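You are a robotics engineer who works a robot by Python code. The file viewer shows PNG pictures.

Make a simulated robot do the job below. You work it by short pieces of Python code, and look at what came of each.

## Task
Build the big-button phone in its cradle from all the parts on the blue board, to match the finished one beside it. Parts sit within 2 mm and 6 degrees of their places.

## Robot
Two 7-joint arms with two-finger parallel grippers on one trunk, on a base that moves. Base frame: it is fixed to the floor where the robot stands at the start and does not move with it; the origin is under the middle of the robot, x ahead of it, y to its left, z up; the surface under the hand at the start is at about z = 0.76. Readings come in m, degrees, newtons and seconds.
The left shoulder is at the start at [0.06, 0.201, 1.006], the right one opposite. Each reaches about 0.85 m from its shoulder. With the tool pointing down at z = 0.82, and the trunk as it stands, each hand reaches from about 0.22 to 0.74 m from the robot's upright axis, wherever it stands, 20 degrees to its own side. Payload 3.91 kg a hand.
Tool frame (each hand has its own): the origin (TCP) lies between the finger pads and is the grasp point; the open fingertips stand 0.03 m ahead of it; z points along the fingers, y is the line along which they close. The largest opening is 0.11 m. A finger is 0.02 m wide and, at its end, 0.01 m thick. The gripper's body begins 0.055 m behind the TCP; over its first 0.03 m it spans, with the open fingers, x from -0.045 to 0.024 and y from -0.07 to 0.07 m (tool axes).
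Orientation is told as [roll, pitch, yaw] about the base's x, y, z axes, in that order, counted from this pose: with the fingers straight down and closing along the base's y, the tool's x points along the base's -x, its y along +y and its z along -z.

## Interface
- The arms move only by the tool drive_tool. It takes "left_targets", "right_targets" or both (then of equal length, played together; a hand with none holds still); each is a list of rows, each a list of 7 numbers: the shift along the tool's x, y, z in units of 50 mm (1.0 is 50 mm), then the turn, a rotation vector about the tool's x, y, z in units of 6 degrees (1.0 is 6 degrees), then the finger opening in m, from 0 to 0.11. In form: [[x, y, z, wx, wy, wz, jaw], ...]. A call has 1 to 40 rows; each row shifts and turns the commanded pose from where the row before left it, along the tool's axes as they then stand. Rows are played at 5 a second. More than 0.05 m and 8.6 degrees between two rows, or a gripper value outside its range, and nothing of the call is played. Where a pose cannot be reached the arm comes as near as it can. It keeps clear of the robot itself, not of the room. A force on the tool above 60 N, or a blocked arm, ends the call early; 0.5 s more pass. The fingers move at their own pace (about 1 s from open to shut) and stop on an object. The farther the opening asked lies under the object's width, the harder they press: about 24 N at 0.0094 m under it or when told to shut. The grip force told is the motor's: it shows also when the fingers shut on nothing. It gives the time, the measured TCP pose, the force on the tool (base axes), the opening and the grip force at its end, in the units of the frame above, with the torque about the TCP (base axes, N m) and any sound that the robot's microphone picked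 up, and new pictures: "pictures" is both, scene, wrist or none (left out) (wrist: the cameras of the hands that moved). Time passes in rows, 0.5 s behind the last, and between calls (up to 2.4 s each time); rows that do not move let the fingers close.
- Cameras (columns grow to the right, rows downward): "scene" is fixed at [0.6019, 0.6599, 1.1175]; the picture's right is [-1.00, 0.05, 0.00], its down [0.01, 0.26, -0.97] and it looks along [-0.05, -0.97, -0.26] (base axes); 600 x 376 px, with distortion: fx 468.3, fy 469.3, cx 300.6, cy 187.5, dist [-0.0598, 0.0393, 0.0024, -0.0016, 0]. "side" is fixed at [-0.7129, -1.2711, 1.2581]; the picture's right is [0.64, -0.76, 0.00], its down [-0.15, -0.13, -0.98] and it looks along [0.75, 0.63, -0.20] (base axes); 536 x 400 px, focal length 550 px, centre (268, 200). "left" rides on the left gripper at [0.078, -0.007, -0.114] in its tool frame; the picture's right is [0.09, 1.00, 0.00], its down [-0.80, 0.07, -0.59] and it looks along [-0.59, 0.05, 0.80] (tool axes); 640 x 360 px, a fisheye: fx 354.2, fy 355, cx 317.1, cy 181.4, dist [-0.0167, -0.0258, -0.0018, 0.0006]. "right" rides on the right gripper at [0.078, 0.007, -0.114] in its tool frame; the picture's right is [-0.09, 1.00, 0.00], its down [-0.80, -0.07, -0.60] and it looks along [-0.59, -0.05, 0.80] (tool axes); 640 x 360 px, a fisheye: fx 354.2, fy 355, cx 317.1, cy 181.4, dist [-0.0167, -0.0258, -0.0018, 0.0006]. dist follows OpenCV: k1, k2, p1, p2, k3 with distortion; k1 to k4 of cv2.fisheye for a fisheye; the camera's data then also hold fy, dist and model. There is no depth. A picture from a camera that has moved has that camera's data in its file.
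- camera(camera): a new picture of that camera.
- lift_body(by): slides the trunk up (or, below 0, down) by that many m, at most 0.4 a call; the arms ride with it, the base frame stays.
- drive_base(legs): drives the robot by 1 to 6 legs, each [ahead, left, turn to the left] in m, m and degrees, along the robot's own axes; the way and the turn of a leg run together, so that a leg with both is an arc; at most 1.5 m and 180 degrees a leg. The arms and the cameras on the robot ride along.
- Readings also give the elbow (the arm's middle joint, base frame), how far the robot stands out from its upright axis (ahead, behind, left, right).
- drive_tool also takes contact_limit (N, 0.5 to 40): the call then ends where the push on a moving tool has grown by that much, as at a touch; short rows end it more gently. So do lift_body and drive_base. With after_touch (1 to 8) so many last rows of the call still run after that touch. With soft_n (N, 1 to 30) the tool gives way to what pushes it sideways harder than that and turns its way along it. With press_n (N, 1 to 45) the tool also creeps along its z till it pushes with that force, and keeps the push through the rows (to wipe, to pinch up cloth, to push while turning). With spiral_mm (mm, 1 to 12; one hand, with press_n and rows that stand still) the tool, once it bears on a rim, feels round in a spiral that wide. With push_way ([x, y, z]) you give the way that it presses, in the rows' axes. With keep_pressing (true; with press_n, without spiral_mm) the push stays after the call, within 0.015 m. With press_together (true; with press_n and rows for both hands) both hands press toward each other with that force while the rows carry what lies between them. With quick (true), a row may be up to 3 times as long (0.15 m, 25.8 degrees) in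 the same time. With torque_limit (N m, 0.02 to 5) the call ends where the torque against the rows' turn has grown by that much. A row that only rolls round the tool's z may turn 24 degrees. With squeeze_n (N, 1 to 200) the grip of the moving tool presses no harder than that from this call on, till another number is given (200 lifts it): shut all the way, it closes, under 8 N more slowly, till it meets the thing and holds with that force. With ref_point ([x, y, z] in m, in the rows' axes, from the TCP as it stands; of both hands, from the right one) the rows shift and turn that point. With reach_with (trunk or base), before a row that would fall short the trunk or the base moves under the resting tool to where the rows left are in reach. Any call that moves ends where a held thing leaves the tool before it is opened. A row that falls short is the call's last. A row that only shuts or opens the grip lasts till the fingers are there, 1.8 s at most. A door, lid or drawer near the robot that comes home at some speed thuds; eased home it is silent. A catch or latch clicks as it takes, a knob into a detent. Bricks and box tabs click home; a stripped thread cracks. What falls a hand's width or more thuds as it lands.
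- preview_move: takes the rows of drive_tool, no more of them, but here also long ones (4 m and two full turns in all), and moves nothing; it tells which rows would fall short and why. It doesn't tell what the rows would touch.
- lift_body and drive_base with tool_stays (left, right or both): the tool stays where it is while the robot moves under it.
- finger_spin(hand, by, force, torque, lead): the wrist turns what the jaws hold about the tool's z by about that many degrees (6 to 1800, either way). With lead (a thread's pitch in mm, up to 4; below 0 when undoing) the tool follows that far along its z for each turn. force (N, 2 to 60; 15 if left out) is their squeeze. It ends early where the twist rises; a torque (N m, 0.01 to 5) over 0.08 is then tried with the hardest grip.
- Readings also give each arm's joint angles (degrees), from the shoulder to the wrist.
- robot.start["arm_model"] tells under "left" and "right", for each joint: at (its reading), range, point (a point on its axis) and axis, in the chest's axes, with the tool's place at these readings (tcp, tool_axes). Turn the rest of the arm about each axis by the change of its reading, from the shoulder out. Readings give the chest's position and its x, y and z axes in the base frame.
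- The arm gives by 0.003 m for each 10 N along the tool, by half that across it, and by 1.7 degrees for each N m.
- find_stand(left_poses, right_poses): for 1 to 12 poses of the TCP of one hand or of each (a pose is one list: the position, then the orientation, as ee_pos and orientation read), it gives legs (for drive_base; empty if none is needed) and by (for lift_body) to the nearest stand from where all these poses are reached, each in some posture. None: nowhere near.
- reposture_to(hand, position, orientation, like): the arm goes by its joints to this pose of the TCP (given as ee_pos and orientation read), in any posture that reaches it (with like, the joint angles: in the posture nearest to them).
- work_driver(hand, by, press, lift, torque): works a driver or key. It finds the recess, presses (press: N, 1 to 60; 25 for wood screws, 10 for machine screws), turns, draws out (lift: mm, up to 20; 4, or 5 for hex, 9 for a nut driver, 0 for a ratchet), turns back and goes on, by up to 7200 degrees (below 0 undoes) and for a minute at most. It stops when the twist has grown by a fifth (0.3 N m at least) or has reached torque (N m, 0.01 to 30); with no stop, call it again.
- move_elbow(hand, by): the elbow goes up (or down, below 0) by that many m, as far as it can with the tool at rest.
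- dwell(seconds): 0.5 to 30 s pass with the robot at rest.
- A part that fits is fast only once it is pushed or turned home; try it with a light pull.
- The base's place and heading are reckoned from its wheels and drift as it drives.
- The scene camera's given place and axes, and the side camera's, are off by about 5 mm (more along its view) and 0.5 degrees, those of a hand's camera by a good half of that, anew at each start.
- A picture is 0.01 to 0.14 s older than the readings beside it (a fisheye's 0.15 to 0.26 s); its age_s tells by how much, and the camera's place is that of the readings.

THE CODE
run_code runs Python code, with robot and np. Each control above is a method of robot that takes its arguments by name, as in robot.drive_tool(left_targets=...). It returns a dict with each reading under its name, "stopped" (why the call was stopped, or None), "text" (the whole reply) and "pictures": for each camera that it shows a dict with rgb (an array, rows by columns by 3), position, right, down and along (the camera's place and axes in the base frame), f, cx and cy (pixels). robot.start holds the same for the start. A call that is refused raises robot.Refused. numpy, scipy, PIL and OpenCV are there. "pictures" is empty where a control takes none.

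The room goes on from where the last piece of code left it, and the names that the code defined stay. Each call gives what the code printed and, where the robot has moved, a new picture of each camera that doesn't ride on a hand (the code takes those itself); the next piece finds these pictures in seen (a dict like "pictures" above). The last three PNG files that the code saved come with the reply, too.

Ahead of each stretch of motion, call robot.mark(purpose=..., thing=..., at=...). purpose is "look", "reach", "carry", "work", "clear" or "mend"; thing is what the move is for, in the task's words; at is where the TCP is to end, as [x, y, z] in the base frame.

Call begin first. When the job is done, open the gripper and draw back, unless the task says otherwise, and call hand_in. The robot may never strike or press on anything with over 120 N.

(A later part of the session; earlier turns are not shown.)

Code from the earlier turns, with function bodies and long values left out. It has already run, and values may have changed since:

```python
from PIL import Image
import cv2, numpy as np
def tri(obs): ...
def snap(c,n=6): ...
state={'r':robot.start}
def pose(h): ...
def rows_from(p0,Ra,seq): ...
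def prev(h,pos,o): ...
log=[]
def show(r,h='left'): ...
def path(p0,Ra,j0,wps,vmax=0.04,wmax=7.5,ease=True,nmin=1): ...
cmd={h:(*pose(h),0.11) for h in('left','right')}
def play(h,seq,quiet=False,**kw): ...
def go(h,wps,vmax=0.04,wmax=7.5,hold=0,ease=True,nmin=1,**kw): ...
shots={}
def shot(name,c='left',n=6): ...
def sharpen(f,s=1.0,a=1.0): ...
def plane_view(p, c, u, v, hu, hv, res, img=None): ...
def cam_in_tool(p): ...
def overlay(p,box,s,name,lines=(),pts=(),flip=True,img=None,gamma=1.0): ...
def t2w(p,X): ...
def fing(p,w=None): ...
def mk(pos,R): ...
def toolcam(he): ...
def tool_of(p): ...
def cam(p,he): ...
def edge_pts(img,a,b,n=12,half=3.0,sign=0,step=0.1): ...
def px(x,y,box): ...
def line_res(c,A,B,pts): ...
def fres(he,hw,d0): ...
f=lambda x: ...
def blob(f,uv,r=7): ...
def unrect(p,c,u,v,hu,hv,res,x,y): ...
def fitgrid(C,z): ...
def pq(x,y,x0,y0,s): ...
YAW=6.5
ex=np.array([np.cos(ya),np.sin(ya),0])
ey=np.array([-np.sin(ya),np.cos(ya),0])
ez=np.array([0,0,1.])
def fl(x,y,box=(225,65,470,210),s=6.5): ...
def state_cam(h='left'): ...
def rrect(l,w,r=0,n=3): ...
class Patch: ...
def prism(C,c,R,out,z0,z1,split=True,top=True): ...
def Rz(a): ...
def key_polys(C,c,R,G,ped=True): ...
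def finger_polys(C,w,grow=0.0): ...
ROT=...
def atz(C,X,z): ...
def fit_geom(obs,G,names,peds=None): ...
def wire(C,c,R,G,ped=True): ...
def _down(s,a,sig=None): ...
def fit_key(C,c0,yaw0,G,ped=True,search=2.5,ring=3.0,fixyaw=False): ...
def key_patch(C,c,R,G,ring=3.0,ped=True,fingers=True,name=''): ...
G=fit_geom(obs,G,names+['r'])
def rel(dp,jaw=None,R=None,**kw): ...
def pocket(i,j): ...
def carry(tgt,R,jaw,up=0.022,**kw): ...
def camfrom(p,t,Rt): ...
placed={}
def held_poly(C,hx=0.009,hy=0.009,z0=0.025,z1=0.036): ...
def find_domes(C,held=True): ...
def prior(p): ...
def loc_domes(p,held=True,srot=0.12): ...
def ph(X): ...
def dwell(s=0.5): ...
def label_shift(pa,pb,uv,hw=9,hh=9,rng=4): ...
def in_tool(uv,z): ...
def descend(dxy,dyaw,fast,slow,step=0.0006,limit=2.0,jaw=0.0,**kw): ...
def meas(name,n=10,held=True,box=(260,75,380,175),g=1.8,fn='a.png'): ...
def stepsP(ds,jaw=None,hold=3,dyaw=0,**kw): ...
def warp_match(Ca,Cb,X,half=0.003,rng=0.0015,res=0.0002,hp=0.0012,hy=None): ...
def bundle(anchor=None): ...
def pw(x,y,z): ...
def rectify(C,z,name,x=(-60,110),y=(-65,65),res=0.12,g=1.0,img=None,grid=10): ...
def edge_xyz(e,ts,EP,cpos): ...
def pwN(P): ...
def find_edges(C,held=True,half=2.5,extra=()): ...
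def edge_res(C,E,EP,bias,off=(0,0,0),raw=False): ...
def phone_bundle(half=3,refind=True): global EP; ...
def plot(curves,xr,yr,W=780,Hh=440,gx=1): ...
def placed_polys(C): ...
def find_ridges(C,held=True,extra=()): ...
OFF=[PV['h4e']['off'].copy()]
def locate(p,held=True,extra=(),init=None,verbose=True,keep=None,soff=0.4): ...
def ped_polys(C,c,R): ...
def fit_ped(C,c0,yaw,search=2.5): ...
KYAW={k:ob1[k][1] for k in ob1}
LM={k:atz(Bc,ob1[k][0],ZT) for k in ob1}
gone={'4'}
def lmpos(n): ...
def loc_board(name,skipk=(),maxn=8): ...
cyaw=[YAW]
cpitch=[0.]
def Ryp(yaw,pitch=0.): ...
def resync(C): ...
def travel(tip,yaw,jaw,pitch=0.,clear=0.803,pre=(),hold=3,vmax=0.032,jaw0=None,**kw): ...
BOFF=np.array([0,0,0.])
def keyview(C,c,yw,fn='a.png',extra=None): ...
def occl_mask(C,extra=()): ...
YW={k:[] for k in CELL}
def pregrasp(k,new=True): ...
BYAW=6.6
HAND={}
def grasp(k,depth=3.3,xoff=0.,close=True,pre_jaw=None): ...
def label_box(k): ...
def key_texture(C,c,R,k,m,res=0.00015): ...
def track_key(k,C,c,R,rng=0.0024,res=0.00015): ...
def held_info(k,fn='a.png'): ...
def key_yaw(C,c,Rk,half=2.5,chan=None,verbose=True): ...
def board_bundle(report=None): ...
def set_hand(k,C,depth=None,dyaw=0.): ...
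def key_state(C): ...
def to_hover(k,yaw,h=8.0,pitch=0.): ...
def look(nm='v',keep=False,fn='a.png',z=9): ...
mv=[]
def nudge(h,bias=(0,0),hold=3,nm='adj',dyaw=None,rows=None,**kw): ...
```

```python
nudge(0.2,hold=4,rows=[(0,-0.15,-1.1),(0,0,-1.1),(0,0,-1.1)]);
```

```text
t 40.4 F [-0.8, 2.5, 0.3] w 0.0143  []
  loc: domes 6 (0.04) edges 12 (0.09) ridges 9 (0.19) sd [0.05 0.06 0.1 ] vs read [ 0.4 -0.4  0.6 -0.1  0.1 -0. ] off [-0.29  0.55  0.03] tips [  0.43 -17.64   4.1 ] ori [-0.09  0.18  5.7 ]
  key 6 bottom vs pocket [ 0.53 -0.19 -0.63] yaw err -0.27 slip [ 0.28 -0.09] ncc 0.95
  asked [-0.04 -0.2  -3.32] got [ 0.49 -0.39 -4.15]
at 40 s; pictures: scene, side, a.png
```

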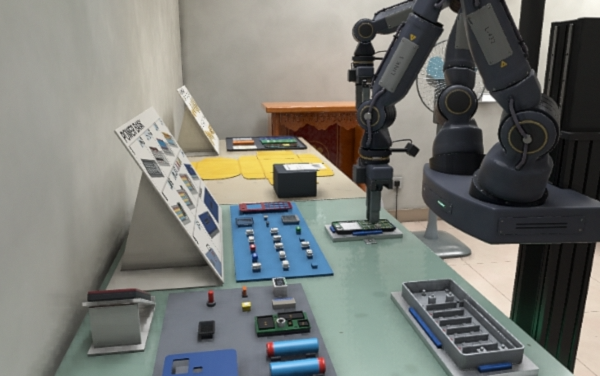

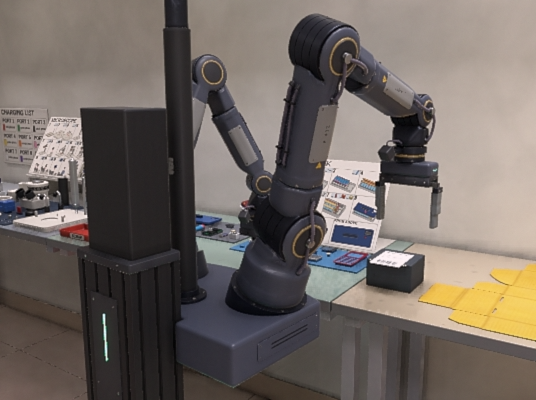

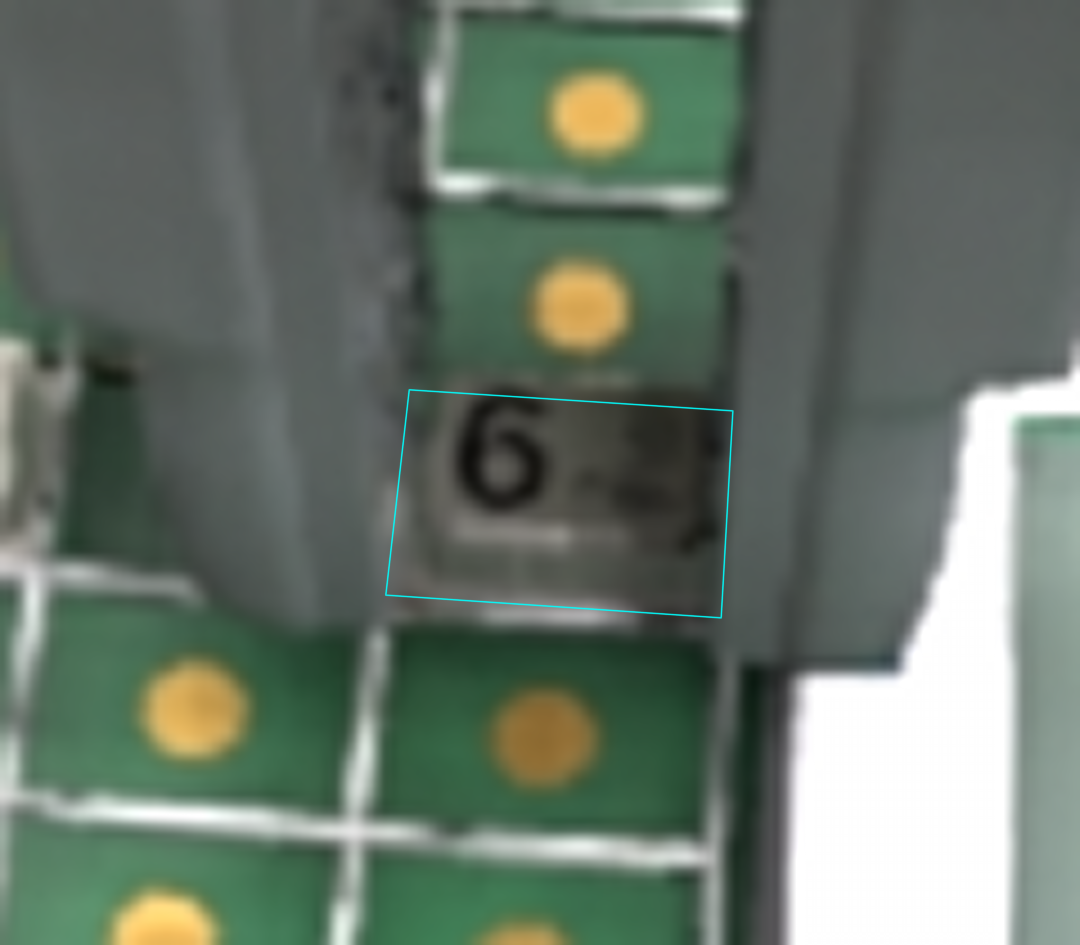

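```python
def next_key(k,yaw,jaw=0.024,rel_jaw=0.020,pitch=0.,up=9.5,xoff=0.):
    done=HAND.get('k')
    if done:
        robot.mark(purpose='clear',thing='key '+done,at=list(cmd['left'][0]+ez*0.008)); resync(HAND['last'])
        stepsP([(0,0,0,rel_jaw),(0,0,1.5,rel_jaw),(0,0,5,rel_jaw)],hold=0,quiet=True); placed[done]=1; HAND['k']=None
    robot.mark(purpose='reach',thing='key '+k,at=list(LM[k]+ez*0.027))
    travel(LM[k]+ez*up/1e3-BOFF*0.7+Rz(yaw)@[xoff/1e3,0,0],yaw,jaw,pitch=pitch,hold=4)
    return pregrasp(k)
C=next_key('*',BYAW+90)
```

```text
t 45.8 stop None pos [0.6022, -0.2451, 0.8196] ori [0.0, 0.0, 96.4] F [0.4, -0.5, -0.3] w 0.0245 g 0.2 q [-19.0, 55.5, -32.2, 76.9, 7.7, 52.2, 91.4]
    ["left joints allow a turn about the tool's z of: [300.0, -110.0]"]
    err mm [3.  0.8 0.7] deg [ 0.   0.  -0.2]
  board: 6 marks, worst px 0.3 vs read [-1.5 -1.3  0.4  0.1  0.   0.1] mean [ 0.  -1.2  0.8] sd [0.37 0.39 0.3 ] dzp 6.85
  key * rel tips (phone axes) [-0.57  0.01 -9.61] yaws [96.9 97.5 96.7 97.3] tool [ 0.02 -0.16 96.46] fit 9.5
at 46 s; pictures: scene, side, a.png
```

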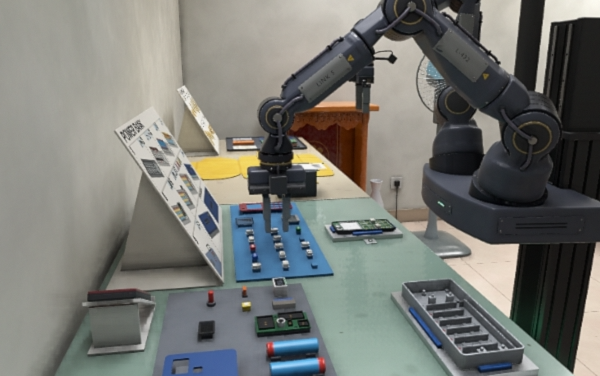

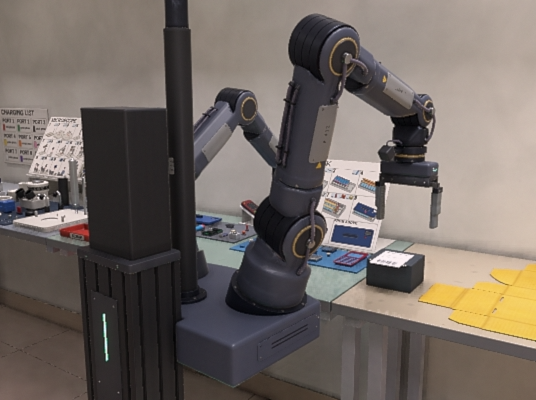

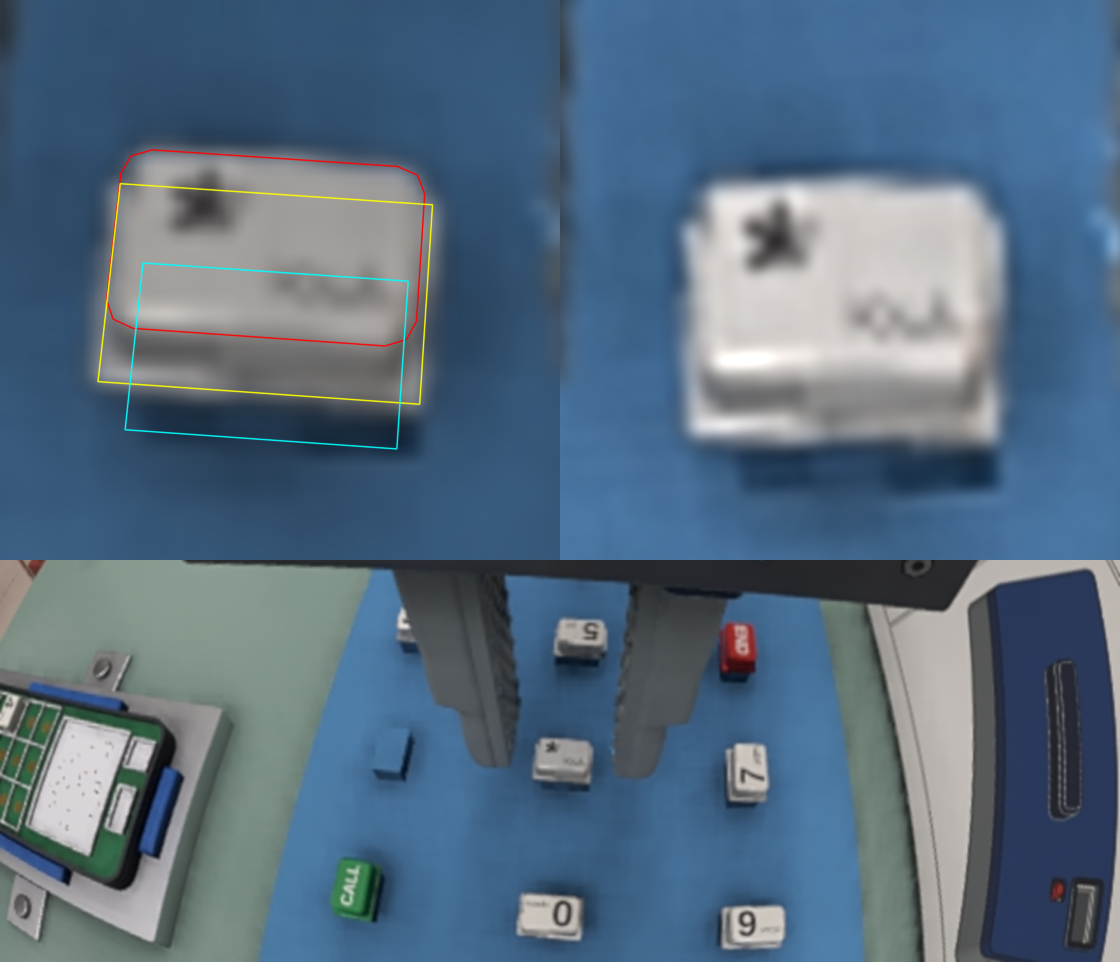

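```python
def labels(C,ks,fn='b.png'):
    ims=[plane_view(C,LM[k],-ey,ex,0.012,0.012,0.00008,sharpen(C['f32'],1,.8)*1.1)[:300,:300] for k in ks]; Image.fromarray(np.hstack(ims)).save(fn)
labels(C,['END','7','9','0','5'])
def held_info(k,fn='a.png'):
    nm='cl'+k; shot(nm,n=12); C=loc_board(nm,skipk=(k,),maxn=10); resync(C); set_hand(k,C); t,R=C['tcp']
    gone.add(k); Image.fromarray(overlay(C,(270,90,370,170),10,None,wire(C,t+R@HAND['c'],R@HAND['R'],G,False),img=C['f32']*1.6)).save(fn); return C
grasp('*'); held_info('*');
```

```text
t 48.3 stop None pos [0.598, -0.2457, 0.8055] ori [-0.3, 0.1, 96.4] F [0.9, 0.3, 0.6] w 0.0138 g 6.5 q [-18.6, 56.4, -32.0, 77.9, 7.9, 49.9, 91.2]
    ["left joints allow a turn about the tool's z of: [300.0, -110.0]"]
    err mm [-1.7  0.9 -1.2] deg [-0.07 -0.31 -0.34]
  board: 6 marks, worst px 0.2 vs read [ 0.4 -0.6  0.2  0.1 -0.  -0. ] mean [ 0.1 -1.   0.6] sd [0.36 0.38 0.26] dzp 6.86
  in hand: top centre [-0.33 -0.14 26.25] depth 3.75 ncc 0.95 moved [-1.16 -0.08  0.  ] ori [-0.3  -0.06 96.38]
at 48 s; pictures: scene, side, b.png, a.png
```

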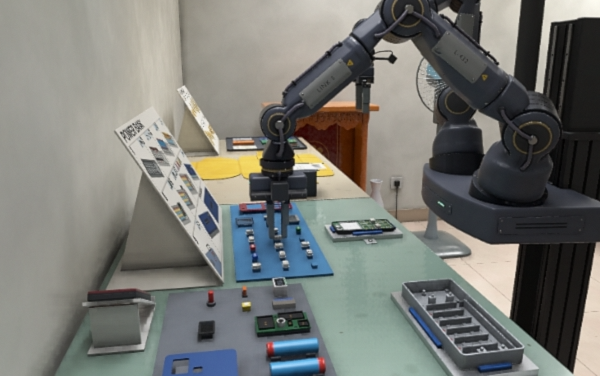

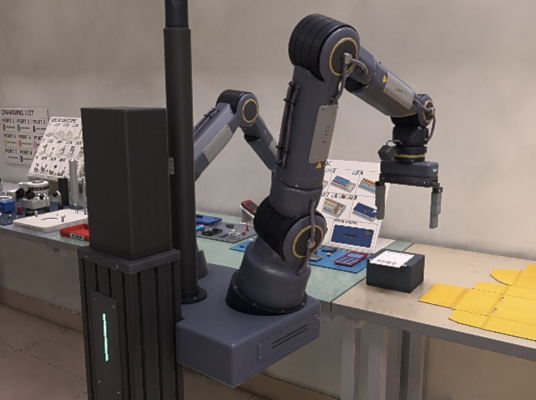

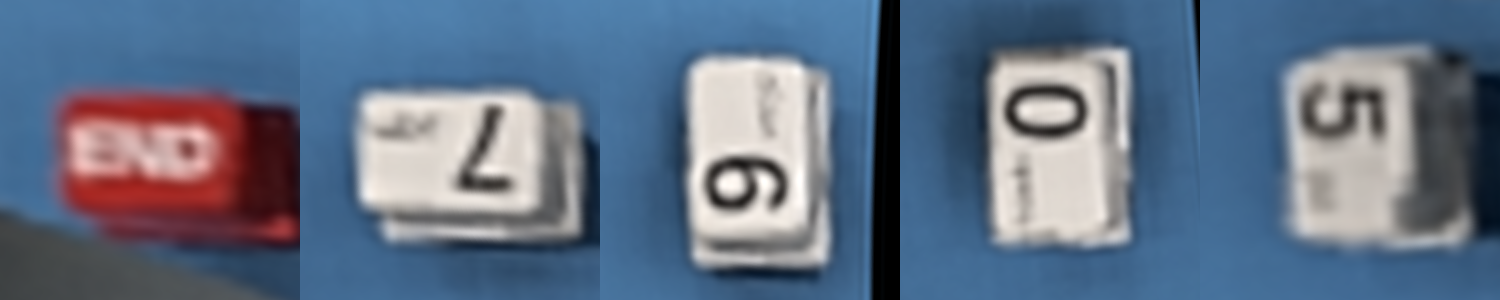

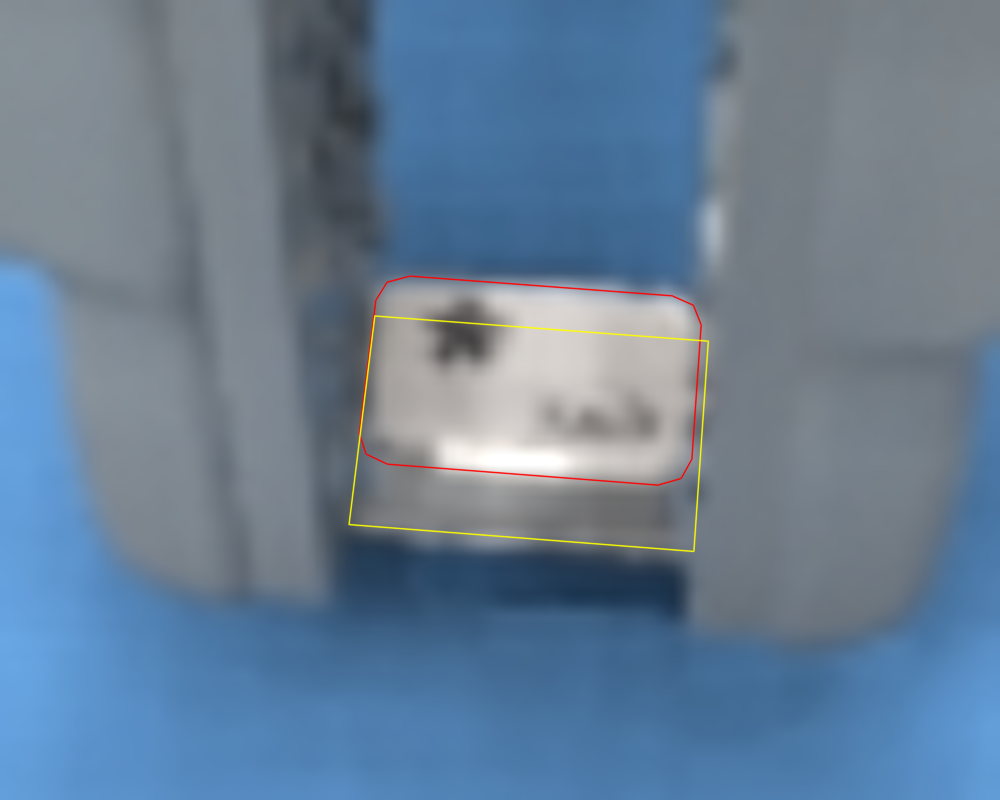

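```python
ROT['END']=0; KYAW['END']-=180; YW['END']=[y-180 for y in YW['END']]
def travel(tip,yaw,jaw,pitch=0.,clear=0.803,pre=(),hold=4,vmax=0.032,**kw):
    p,Q,j=cmd['left']; seq=[]
    for d in pre:
        p=p+(ex*d[0]+ey*d[1]+ez*d[2])*1e-3; j=d[3]; seq.append((p,Q,j))
    a=p+Q@[0,0,.03]; tip=np.array(tip); d=tip-a; d[2]=0; zt=max(clear,a[2]+0.004,tip[2]+0.006); y0,p0=cyaw[0],cpitch[0]; W=[]
    for f,z,fr,fj in [(0.0,a[2]+0.65*(zt-a[2]),0,0),(0.2,zt,0.2,0.2),(0.5,zt+0.004,0.52,0.6),(0.8,zt,0.85,0.9),(0.99,tip[2]+0.45*(zt-tip[2]),1,1),(1,tip[2],1,1)]:
        if f==0 and zt-a[2]<0.007: continue
        q=a+d*f; q[2]=z; R=Ryp(y0+(yaw-y0)*fr,p0+(pitch-p0)*fr); W.append((q-R@[0,0,.03],R,j+(jaw-j)*fj))
    s2=path(p,Q,j,W,vmax,8.2); out=[]; jj=j
    for q,R,w in s2:
        if abs(w-jj)>=0.004 and abs(jaw-w)>=0.004 or abs(w-jaw)<1e-9: jj=w
        out.append((q,R,jj))
    # ease the last step
    q0=out[-2][0]; q1,R1,j1=out[-1]; out[-1:]=[(q0+(q1-q0)*0.75,R1,j1),(q1,R1,j1)]
    seq+=out+[out[-1]]*hold; cyaw[0],cpitch[0]=yaw,pitch
    if len(seq)>40: raise Exception('too long %d'%len(seq))
    return play('left',seq,**kw)
def centre(tol=0.28,h=3.2,n=4):
    for i in range(n):
        d=HAND['d']
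        if np.abs(d[:2]).max()<tol and d[2]<h+1.3: return True
        resync(HAND['last']); nudge(min(h,max(d[2],2.4)),hold=4)
    return np.abs(HAND['d'][:2]).max()<tol
def sink(h=0.2):
    for i in range(3):
        d=HAND['d']; resync(HAND['last']); dz=h-d[2]; n=max(1,int(np.ceil(-dz/1.2)))
        nudge(h,hold=4,dyaw=0,rows=[(-d[0]*0.8,-d[1]*0.8,dz/n)]+[(0,0,dz/n)]*(n-1))
        if HAND['d'][2]<0.7 or state['r']['left_contact_force'][2]>1.5: break
to_hover('*',YAW,h=7.5)
if centre(): sink()
```

```text
t 52.4 stop None pos [0.3589, -0.2919, 0.8204] ori [-0.1, 0.0, 6.2] F [0.3, 0.6, -0.5] w 0.0138 g 6.7 q [-27.1, 30.3, -19.8, 130.9, -23.6, 25.4, 37.7]
    ["left joints allow a turn about the tool's z of: [250.0, -220.0]"]
    err mm [1.4 0.6 1.3] deg [-0.1  -0.01 -0.08]
  loc: domes 2 (0.05) edges 8 (0.03) ridges 7 (0.19) sd [0.09 0.1  0.17] vs read [-0.3 -0.5 -0.9  0.   0.  -0.2] off [-0.28  0.53  0.  ] tips [-24.02  17.49  10.17] ori [-0.04 -0.12  5.95]
  key * bottom vs pocket [ 1.32 -0.11  7.52] yaw err -0.33 slip [0.02 0.  ] ncc 0.86
t 54.1 F [0.7, 0.5, -0.1] w 0.0138  []
  loc: domes 2 (0.03) edges 8 (0.04) ridges 6 (0.08) sd [0.08 0.09 0.17] vs read [ 0.8  0.2  0.1  0.  -0.  -0.1] off [-0.24  0.53  0.01] tips [-26.68  19.39   5.49] ori [-0.01 -0.08  6.03]
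  key * bottom vs pocket [-1.34  1.79  2.84] yaw err -0.24 slip [0.02 0.01] ncc 0.85
  asked [-1.32  0.11 -4.32] got [-2.66  1.9  -4.68]
t 55.4 F [0.4, -0.8, -0.1] w 0.0138  []
  loc: domes 2 (0.05) edges 8 (0.02) ridges 6 (0.22) sd [0.08 0.1  0.16] vs read [ 0.3  0.   0.9  0.  -0.  -0.2] off [-0.23  0.53 -0.01] tips [-25.    17.46   5.39] ori [-0.04 -0.07  5.99]
  key * bottom vs pocket [ 0.33 -0.14  2.74] yaw err -0.29 slip [ 0. -0.] ncc 0.85
  asked [ 1.34 -1.79  0.  ] got [ 1.67 -1.93 -0.11]
t 56.7 F [0.0, 0.5, -0.1] w 0.0138  []
  loc: domes 2 (0.03) edges 8 (0.06) ridges 5 (0.06) sd [0.08 0.09 0.16] vs read [ 0.2 -0.   0.9  0.   0.  -0.1] off [-0.24  0.52  0.01] tips [-25.25  17.15   4.93] ori [-0.02 -0.06  6.03]
  key * bottom vs pocket [ 0.08 -0.45  2.28] yaw err -0.25 slip [0. 0.] ncc 0.85
  asked [-0.33  0.14  0.  ] got [-0.25 -0.31 -0.46]
t 58.0 F [-0.2, 0.4, -0.2] w 0.0138  []
  loc: domes 2 (0.04) edges 8 (0.04) ridges 6 (0.25) sd [0.09 0.1  0.17] vs read [-0.2 -0.4 -0.1 -0.1  0.  -0.1] off [-0.25  0.51 -0.02] tips [-25.46  17.6    6.93] ori [-0.04 -0.05  5.98]
  key * bottom vs pocket [-0.13  0.02  4.28] yaw err -0.29 slip [0.01 0.02] ncc 0.85
  asked [-0.08  0.45  0.12] got [-0.21  0.47  2.  ]
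t 59.7 F [-0.3, 0.8, 5.1] w 0.0138  []
  loc: domes 1 (0.04) edges 8 (0.02) ridges 6 (0.09) sd [0.1  0.09 0.18] vs read [-0.  -0.1  1.4 -0.   0.  -0. ] off [-0.34  0.57  0.07] tips [-25.59  17.59   2.99] ori [-0.07 -0.07  6.1 ]
  key * bottom vs pocket [-0.21 -0.    0.34] yaw err -0.17 slip [0.06 0.01] ncc 0.85
  asked [ 0.13 -0.02 -4.08] got [-0.08 -0.02 -3.94]
at 60 s; pictures: scene, side, a.png
```

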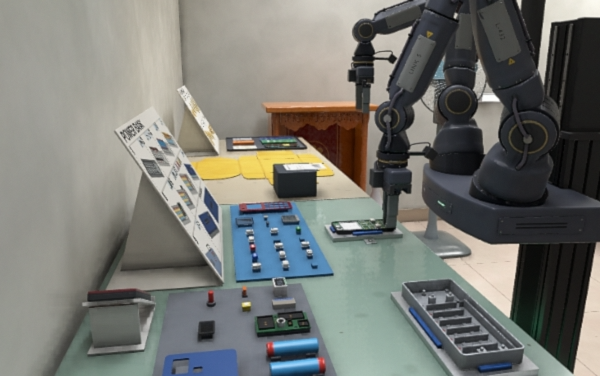

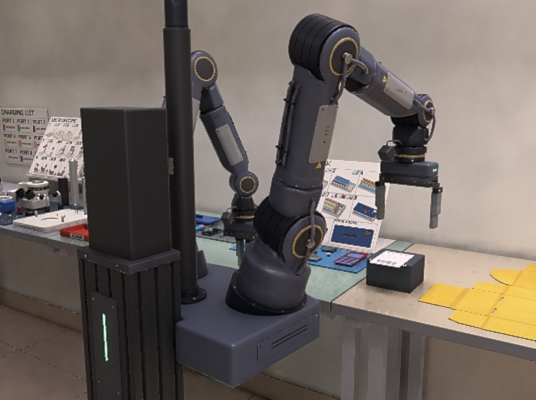

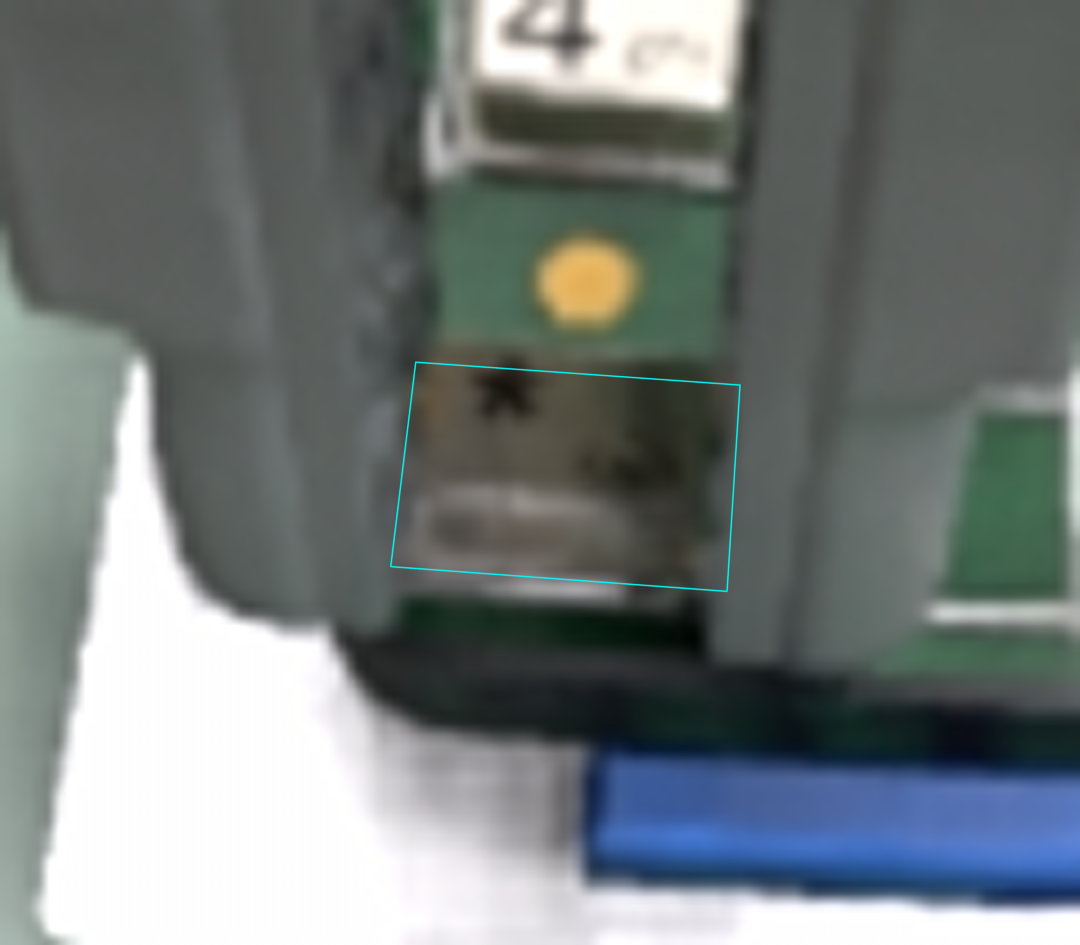

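```python
def release(rel_jaw=0.020):
    done=HAND.get('k')
    if done:
        robot.mark(purpose='clear',thing='key '+done,at=list(cmd['left'][0]+ez*0.008)); resync(HAND['last']); fz=state['r']['left_contact_force'][2]
        pre=[(0,0,min(1.0,0.2*fz),0.0)] if fz>2.5 else []
        stepsP(pre+[(0,0,0,rel_jaw),(0,0,2,rel_jaw),(0,0,5,rel_jaw)],hold=0,quiet=True); placed[done]=1; HAND['k']=None
def next_key(k,yaw,jaw=0.024,rel_jaw=0.020,pitch=0.,up=9.5,xoff=0.):
    release(rel_jaw)
    robot.mark(purpose='reach',thing='key '+k,at=list(LM[k]+ez*0.027))
    travel(LM[k]+ez*up/1e3-BOFF*0.7+Rz(yaw)@[xoff/1e3,0,0],yaw,jaw,pitch=pitch,hold=4)
    return pregrasp(k)
C=next_key('#',BYAW+90); labels(C,['#','MENU','1','8','END'])
```

```text
t 64.9 stop None pos [0.6381, -0.1083, 0.8162] ori [0.2, 0.3, 96.4] F [0.2, -0.4, 0.7] w 0.0242 g 0.0 q [-1.0, 58.0, -30.4, 59.8, 7.2, 60.9, 78.5]
    ["left joints allow a turn about the tool's z of: [280.0, -110.0]"]
    err mm [ 1.4  1.4 -2.8] deg [-0.32  0.16 -0.2 ]
  board: 5 marks, worst px 0.4 vs read [-1.  -0.9  0.3 -0.1  0.3  0.1] mean [-0.1 -1.   0.6] sd [0.51 0.48 0.58] dzp 6.81
  key # rel tips (phone axes) [-0.16 -1.23 -6.95] yaws [97.4 97.2] tool [ 0.46  0.31 96.58] fit 12.2
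at 65 s; pictures: scene, side, a.png, b.png
```

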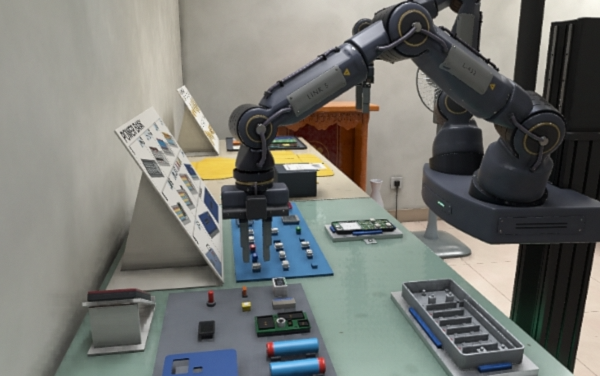

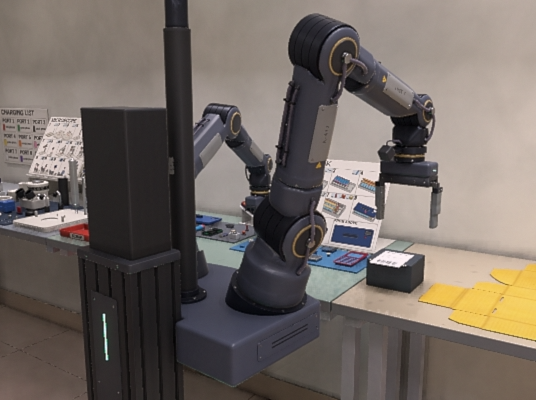

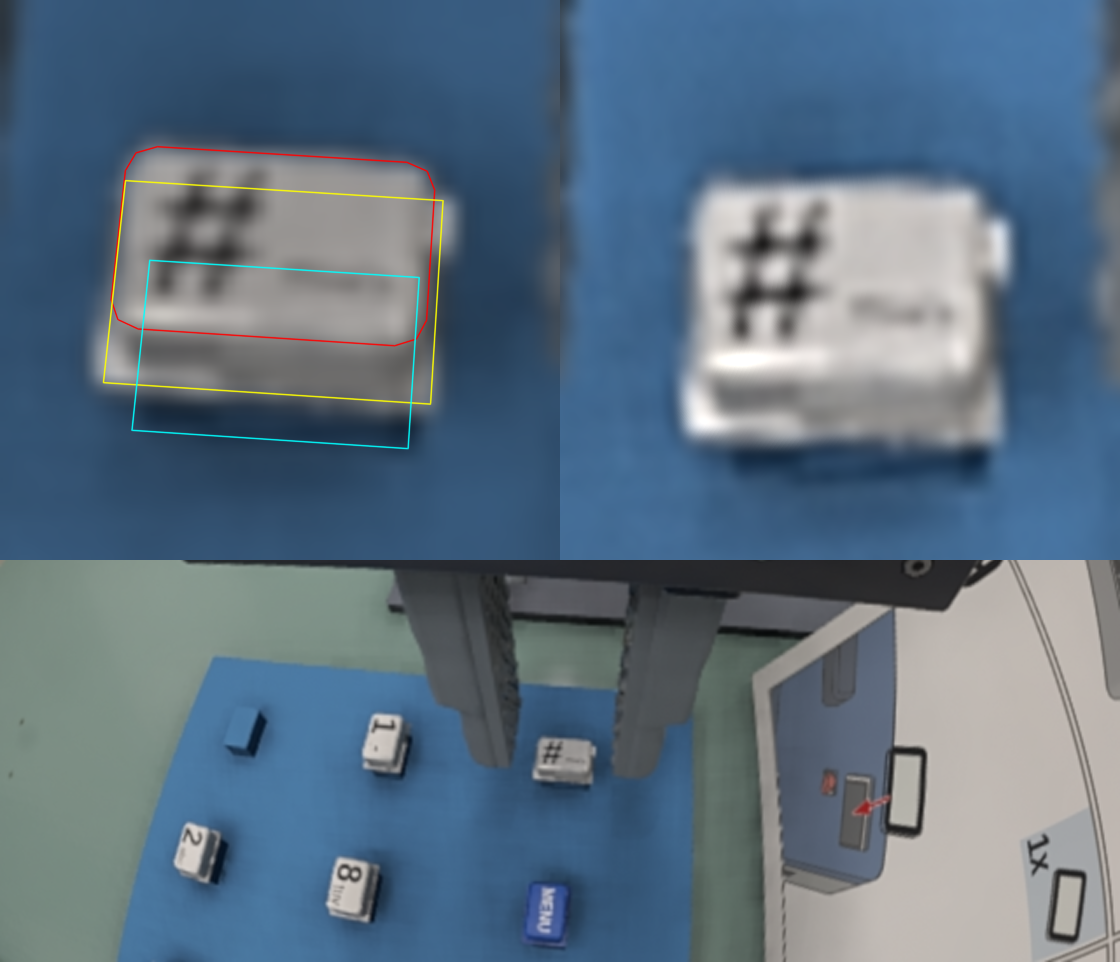

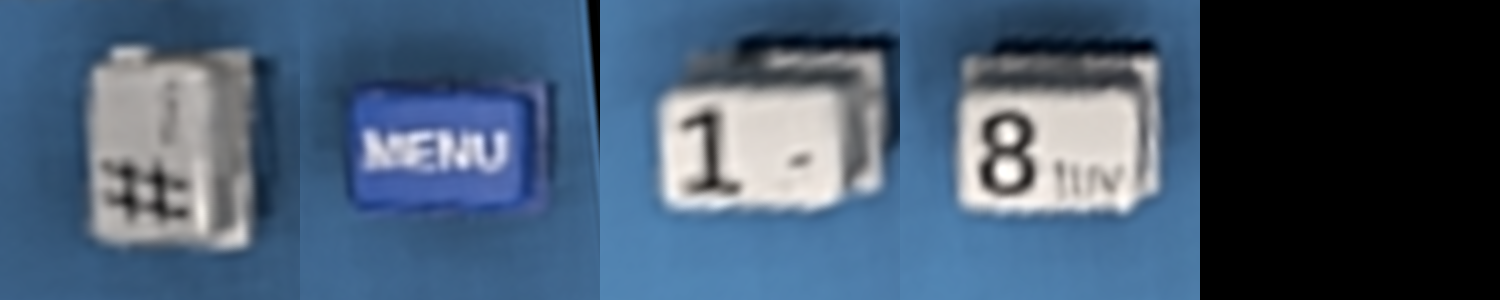

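```python
ROT['MENU']=0; KYAW['MENU']-=180; YW['MENU']=[y-180 for y in YW['MENU']]
grasp('#',depth=3.2); held_info('#',fn='b.png')
dep=30-HAND['c'][2]*1e3
if 1.5<dep<4.8 and 0.013<state['r']['left_width']<0.0148:
    to_hover('#',YAW,h=7.5)
    if centre(tol=0.3): sink()
```

```text
t 67.3 stop None pos [0.6375, -0.1098, 0.8072] ori [-0.1, 0.2, 96.5] F [0.0, 0.4, -0.3] w 0.0142 g 7.1 q [-0.7, 58.8, -30.2, 60.2, 7.4, 59.6, 78.4]
    ["left joints allow a turn about the tool's z of: [280.0, -110.0]"]
    err mm [0.6 0.6 0.4] deg [-0.19 -0.12 -0.12]
  board: 5 marks, worst px 1.4 vs read [-0.2 -0.8  0.3 -0.   0.1  0. ] mean [-0.1 -0.9  0.6] sd [0.47 0.47 0.46] dzp 6.83
  in hand: top centre [-0.41 -0.11 27.71] depth 2.29 ncc 0.93 moved [0.42 0.21 0.  ] ori [-0.01  0.21 96.53]
t 71.6 stop None pos [0.3614, -0.3264, 0.8224] ori [-0.3, 0.1, 6.3] F [-0.1, -0.5, 0.1] w 0.0142 g 7.3 q [-31.6, 32.7, -17.5, 129.0, -21.7, 26.8, 42.7]
    ["left joints allow a turn about the tool's z of: [250.0, -210.0]"]
    err mm [0.1 0.8 1.9] deg [-0.31  0.07 -0.13]
  loc: domes 1 (0.05) edges 8 (0.07) ridges 4 (0.11) sd [0.21 0.14 0.22] vs read [-0.5 -0.5  0.2 -0.   0.   0. ] off [-0.55  0.63  0.18] tips [-26.4  -17.71  13.87] ori [-0.38  0.04  6.29]
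  key # bottom vs pocket [-0.99 -0.32  9.76] yaw err -0.13 slip [-0.03  0.03] ncc 0.89
t 73.5 F [0.2, 0.2, 0.4] w 0.0142  []
  loc: domes 1 (0.02) edges 8 (0.08) ridges 4 (0.15) sd [0.16 0.12 0.19] vs read [-0.3 -0.3  1.2  0.   0.1 -0. ] off [-0.4   0.56  0.11] tips [-25.09 -17.95   5.92] ori [-0.28  0.1   6.25]
  key # bottom vs pocket [ 0.31 -0.55  1.81] yaw err -0.18 slip [-0.03  0.03] ncc 0.90
  asked [ 0.99  0.32 -6.56] got [ 1.3  -0.23 -7.95]
t 74.8 F [-0.1, 0.8, -0.7] w 0.0142  []
  loc: domes 1 (0.02) edges 8 (0.07) ridges 3 (0.06) sd [0.22 0.13 0.22] vs read [-0.1 -0.9  0.4 -0.1  0.  -0. ] off [-0.29  0.53  0.16] tips [-26.04 -17.25   5.73] ori [-0.4   0.07  6.28]
  key # bottom vs pocket [-0.63  0.13  1.62] yaw err -0.15 slip [-0.02  0.03] ncc 0.90
  asked [-0.31  0.55  0.59] got [-0.94  0.69 -0.19]
t 76.1 F [-0.1, 0.0, 0.3] w 0.0142  []
  loc: domes 1 (0.02) edges 8 (0.06) ridges 4 (0.11) sd [0.16 0.12 0.19] vs read [-0.3 -0.5 -0.2 -0.   0.   0. ] off [-0.4   0.59  0.12] tips [-24.86 -17.84   6.14] ori [-0.31  0.08  6.25]
  key # bottom vs pocket [ 0.53 -0.44  2.03] yaw err -0.18 slip [-0.04  0.03] ncc 0.90
  asked [ 0.63 -0.13  0.78] got [ 1.16 -0.58  0.41]
t 77.4 F [0.0, 0.0, 0.6] w 0.0142  []
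  loc: domes 1 (0.03) edges 8 (0.08) ridges 5 (0.10) sd [0.16 0.13 0.2 ] vs read [ 0.  -0.5  1.1 -0.1  0.1  0. ] off [-0.49  0.67  0.12] tips [-23.75 -17.49   7.03] ori [-0.33  0.14  6.28]
  key # bottom vs pocket [ 1.64 -0.1   2.92] yaw err -0.14 slip [-0.03  0.03] ncc 0.90
  asked [-0.53  0.44  0.37] got [1.12 0.35 0.89]
at 77 s; pictures: scene, side, b.png, a.png
```

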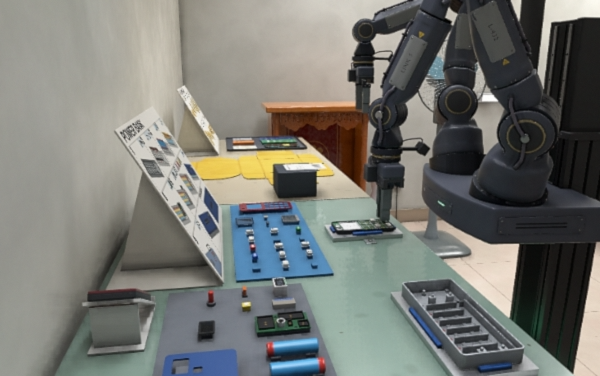

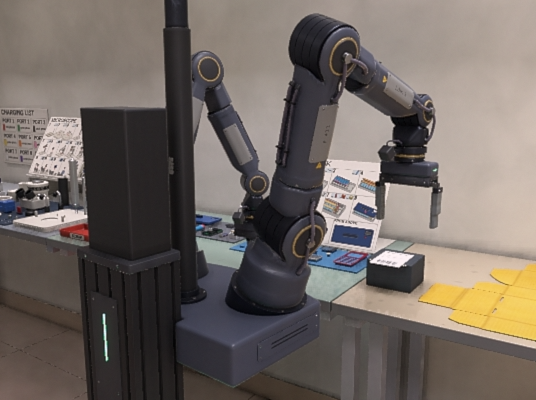

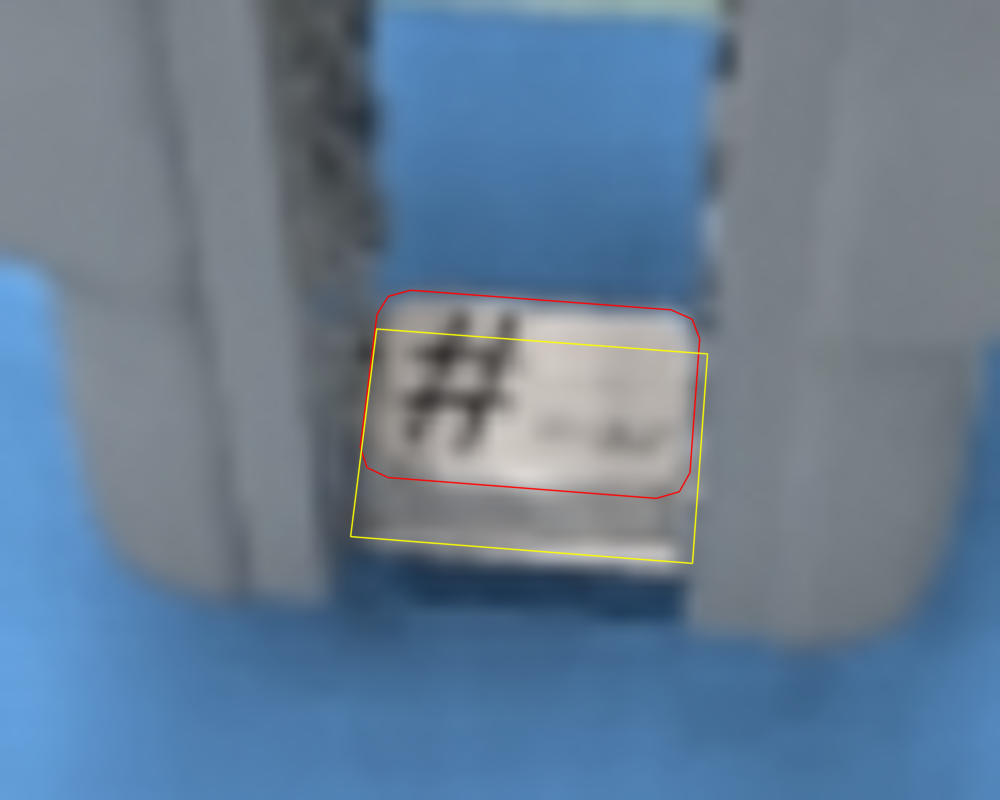

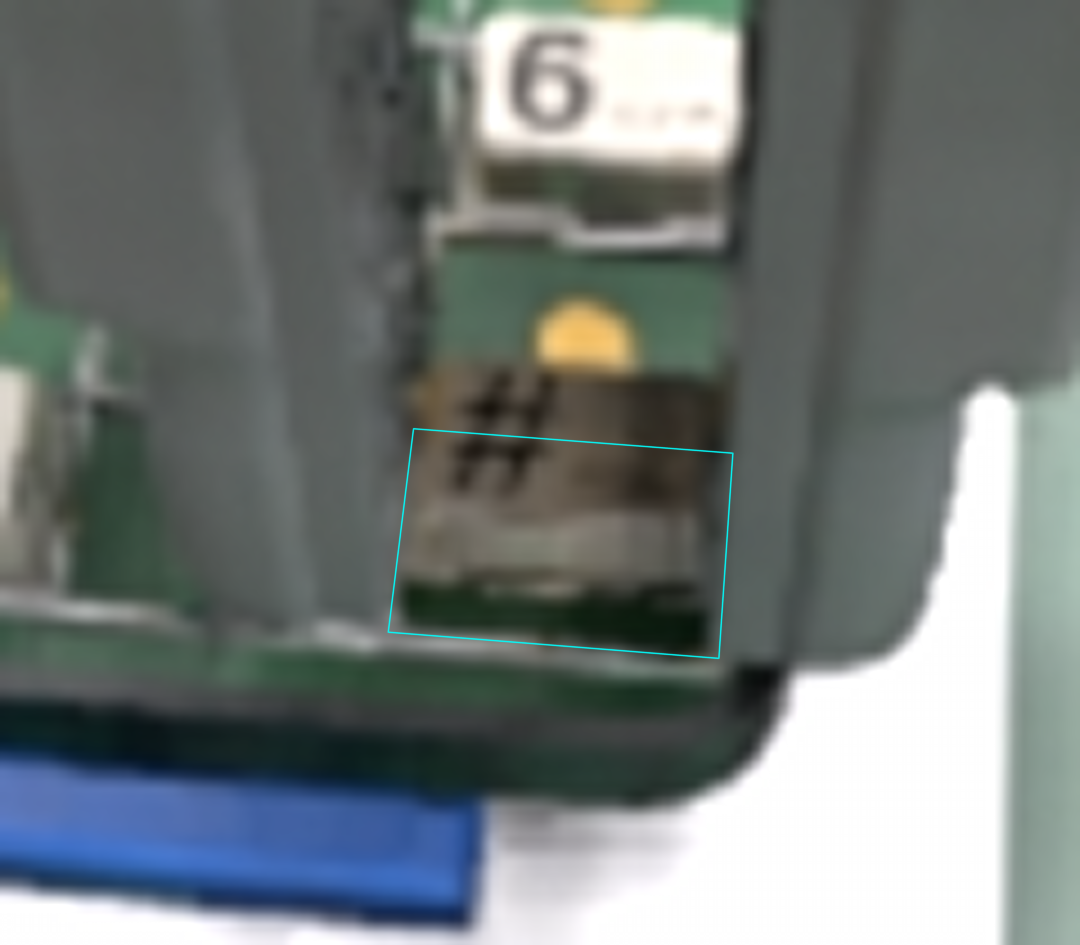

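```python
nms=[n for n in shots if '_' in n]; sv=dict(placed); so=OFF[0].copy(); rowsd=[]
A=np.array([ex,ey,ez]).T
for n in nms:
    i=int(n.split('_')[1]); placed.clear(); placed['4']=1
    if i>=6: placed['6']=1
    if i>=12: placed['*']=1
    C=locate(shots[n],verbose=False); t=C['tcp'][0]
    rowsd.append((n,ph(t),(shots[n]['tcp'][0]-t)@A*1e3,(tool_of(shots[n])[0]-t)@A*1e3))
placed.clear(); placed.update(sv); OFF[0]=so
j=0; E_=[]
for i,(n,t,a,b) in enumerate(rowsd):
    e=None
    if n.startswith('adj'): e=(t-rowsd[i-1][1])-mv[j][0]; j+=1; E_.append((e,rowsd[i-1][2],rowsd[i-1][3],a,b))
    print(n.ljust(9),'ee-true',a.round(2),'cam-true',b.round(2),'move err',None if e is None else e.round(2))
E_=np.array(E_)
for c,nm in enumerate(['ee before','cam before','ee after','cam after']):
    print(nm,[round(np.corrcoef(E_[:,0,a],E_[:,c+1,a])[0,1],2) for a in range(3)])
print(log[-1])
```

```text
hov6_1    ee-true [ 0.46  0.29 -1.2 ] cam-true [ 0.75  0.59 -0.12] move err None
adj_2     ee-true [-0.9  -0.22 -1.4 ] cam-true [ 0.07  0.04 -0.85] move err [ 0.58 -0.8   1.78]
rest_3    ee-true [-0.84 -0.04 -0.88] cam-true [ 0.03  0.13 -0.42] move err None
adj_4     ee-true [ 0.46 -0.5  -0.45] cam-true [0.25 0.38 0.45] move err [0.02 0.18 1.22]
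adj_5     ee-true [-0.8   0.64 -0.3 ] cam-true [ 0.02  0.31 -0.96] move err [ 0.37 -0.32 -0.83]
hov*_6    ee-true [ 0.15 -0.07  1.33] cam-true [0.63 0.97 0.55] move err None
adj_7     ee-true [-0.75 -0.34  0.41] cam-true [-0.83  0.04 -0.55] move err [-1.32  1.77 -0.36]
adj_8     ee-true [-0.13 -0.2  -0.99] cam-true [-0.4   0.22 -0.75] move err [ 0.35 -0.12 -0.11]
adj_9     ee-true [-0.12 -0.16 -1.03] cam-true [-0.29  0.26 -0.79] move err [ 0.09 -0.47 -0.46]
adj_10    ee-true [-0.24  0.02 -0.13] cam-true [0.77 0.66 0.36] move err [-0.13  0.01  1.88]
adj_11    ee-true [ 0.56  0.45 -1.49] cam-true [-0.44 -0.27 -1.37] move err [-0.28  0.02  0.14]
hov#_12   ee-true [ 1.01  0.39 -0.37] cam-true [0.1  0.49 0.04] move err None
adj_13    ee-true [ 0.6   0.79 -1.72] cam-true [ 0.04 -0.18 -0.7 ] move err [ 0.34 -0.62 -1.39]
adj_14    ee-true [-1.02  0.32 -0.33] cam-true [ 1.37  1.43 -0.5 ] move err [-0.66  0.21 -0.78]
adj_15    ee-true [-0.11  0.81  0.56] cam-true [ 0.89  0.05 -0.21] move err [ 0.55 -0.5  -0.37]
adj_16    ee-true [-0.58  0.18 -1.43] cam-true [ 0.59  0.76 -0.68] move err [ 1.67 -0.09  0.53]
ee before [np.float64(-0.14), np.float64(-0.1), np.float64(-0.21)]
cam before [np.float64(0.2), np.float64(0.09), np.float64(-0.27)]
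ee after [np.float64(0.06), np.float64(-0.41), np.float64(-0.03)]
cam after [np.float64(0.26), np.float64(0.12), np.float64(0.45)]
clock: 77.4
left_ee_pos: [0.3625, -0.3263, 0.8145]
left_orientation: [-0.3, 0.1, 6.3]
left_contact_force: [0.0, 0.0, 0.6]
left_mean force: [-0.19, 0.14, -0.25]
left_torque: [0.01, 0.02, -0.03]
left_width: 0.0142
left_grip_force: 7.3
left_joint angles: [-30.9, 34.1, -17.6, 128.6, -21.8, 25.5, 42.5]
left_elbow: [0.2511, -0.2438, 1.3019]
right_ee_pos: [0.3354, -0.7718, 1.0116]
right_orientation: [0.1, 0.1, -0.4]
right_contact_force: [-0.1, 0.6, 0.2]
right_mean force: [0.01, 0.14, 0.45]
right_torque: [0.01, 0.02, 0.01]
right_width: 0.1103
right_grip_force: 0.1
right_joint angles: [13.4, -8.1, 3.4, 115.7, -20.5, 70.1, -3.3]
right_elbow: [0.0404, -0.7544, 1.3237]
left joints allow a turn about the tool's z of: [260.0, -210.0]
trunk travel left (down, up): [-0.449, 0.141]
robot x, y, heading: [0.0331, -0.4462, -0.2]
stands out: [0.39, 0.287, 0.296, 0.393]
chest position: [0.0299, -0.448, 1.0055]
chest axes: [[1.0, -0.0047, -0.0011], [0.0047, 1.0, 0.0005], [0.0011, -0.0005, 1.0]]
at 77 s; pictures: none, as the robot has not moved
```

```python
for i in range(3):
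    dwell(1.0); look('rest')
```

```text
t 78.4 stop None pos [0.3625, -0.3263, 0.8144] ori [-0.3, 0.1, 6.3] F [0.0, 0.1, 0.1] w 0.0142 g 7.3 q [-30.9, 34.1, -17.6, 128.6, -21.8, 25.5, 42.6]
  loc: domes 1 (0.04) edges 8 (0.08) ridges 5 (0.13) sd [0.16 0.13 0.2 ] vs read [ 0.  -0.5  1.1 -0.1  0.1  0.1] off [-0.5   0.66  0.12] tips [-23.78 -17.51   7.02] ori [-0.32  0.16  6.31]
  key # bottom vs pocket [ 1.61 -0.12  2.91] yaw err -0.12 slip [-0.04  0.02] ncc 0.89
t 79.4 stop None pos [0.3625, -0.3263, 0.8144] ori [-0.3, 0.1, 6.3] F [-0.3, -0.3, -0.1] w 0.0142 g 7.1 q [-30.9, 34.1, -17.6, 128.6, -21.8, 25.5, 42.5]
  loc: domes 1 (0.03) edges 8 (0.08) ridges 5 (0.12) sd [0.16 0.13 0.2 ] vs read [ 0.  -0.5  1.1 -0.1  0.1  0. ] off [-0.51  0.65  0.11] tips [-23.78 -17.51   7.02] ori [-0.32  0.15  6.29]
  key # bottom vs pocket [ 1.61 -0.12  2.91] yaw err -0.13 slip [-0.04  0.03] ncc 0.89
t 80.4 stop None pos [0.3625, -0.3263, 0.8144] ori [-0.3, 0.1, 6.3] F [0.2, 0.0, 0.2] w 0.0142 g 7.1 q [-30.9, 34.1, -17.6, 128.6, -21.8, 25.5, 42.5]
  loc: domes 1 (0.04) edges 8 (0.08) ridges 5 (0.13) sd [0.16 0.13 0.2 ] vs read [ 0.  -0.5  1.1 -0.1  0.1  0. ] off [-0.5   0.66  0.11] tips [-23.76 -17.5    7.01] ori [-0.32  0.15  6.3 ]
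  key # bottom vs pocket [ 1.63 -0.12  2.9 ] yaw err -0.13 slip [-0.04  0.02] ncc 0.89
at 80 s; pictures: scene, side, a.png
```

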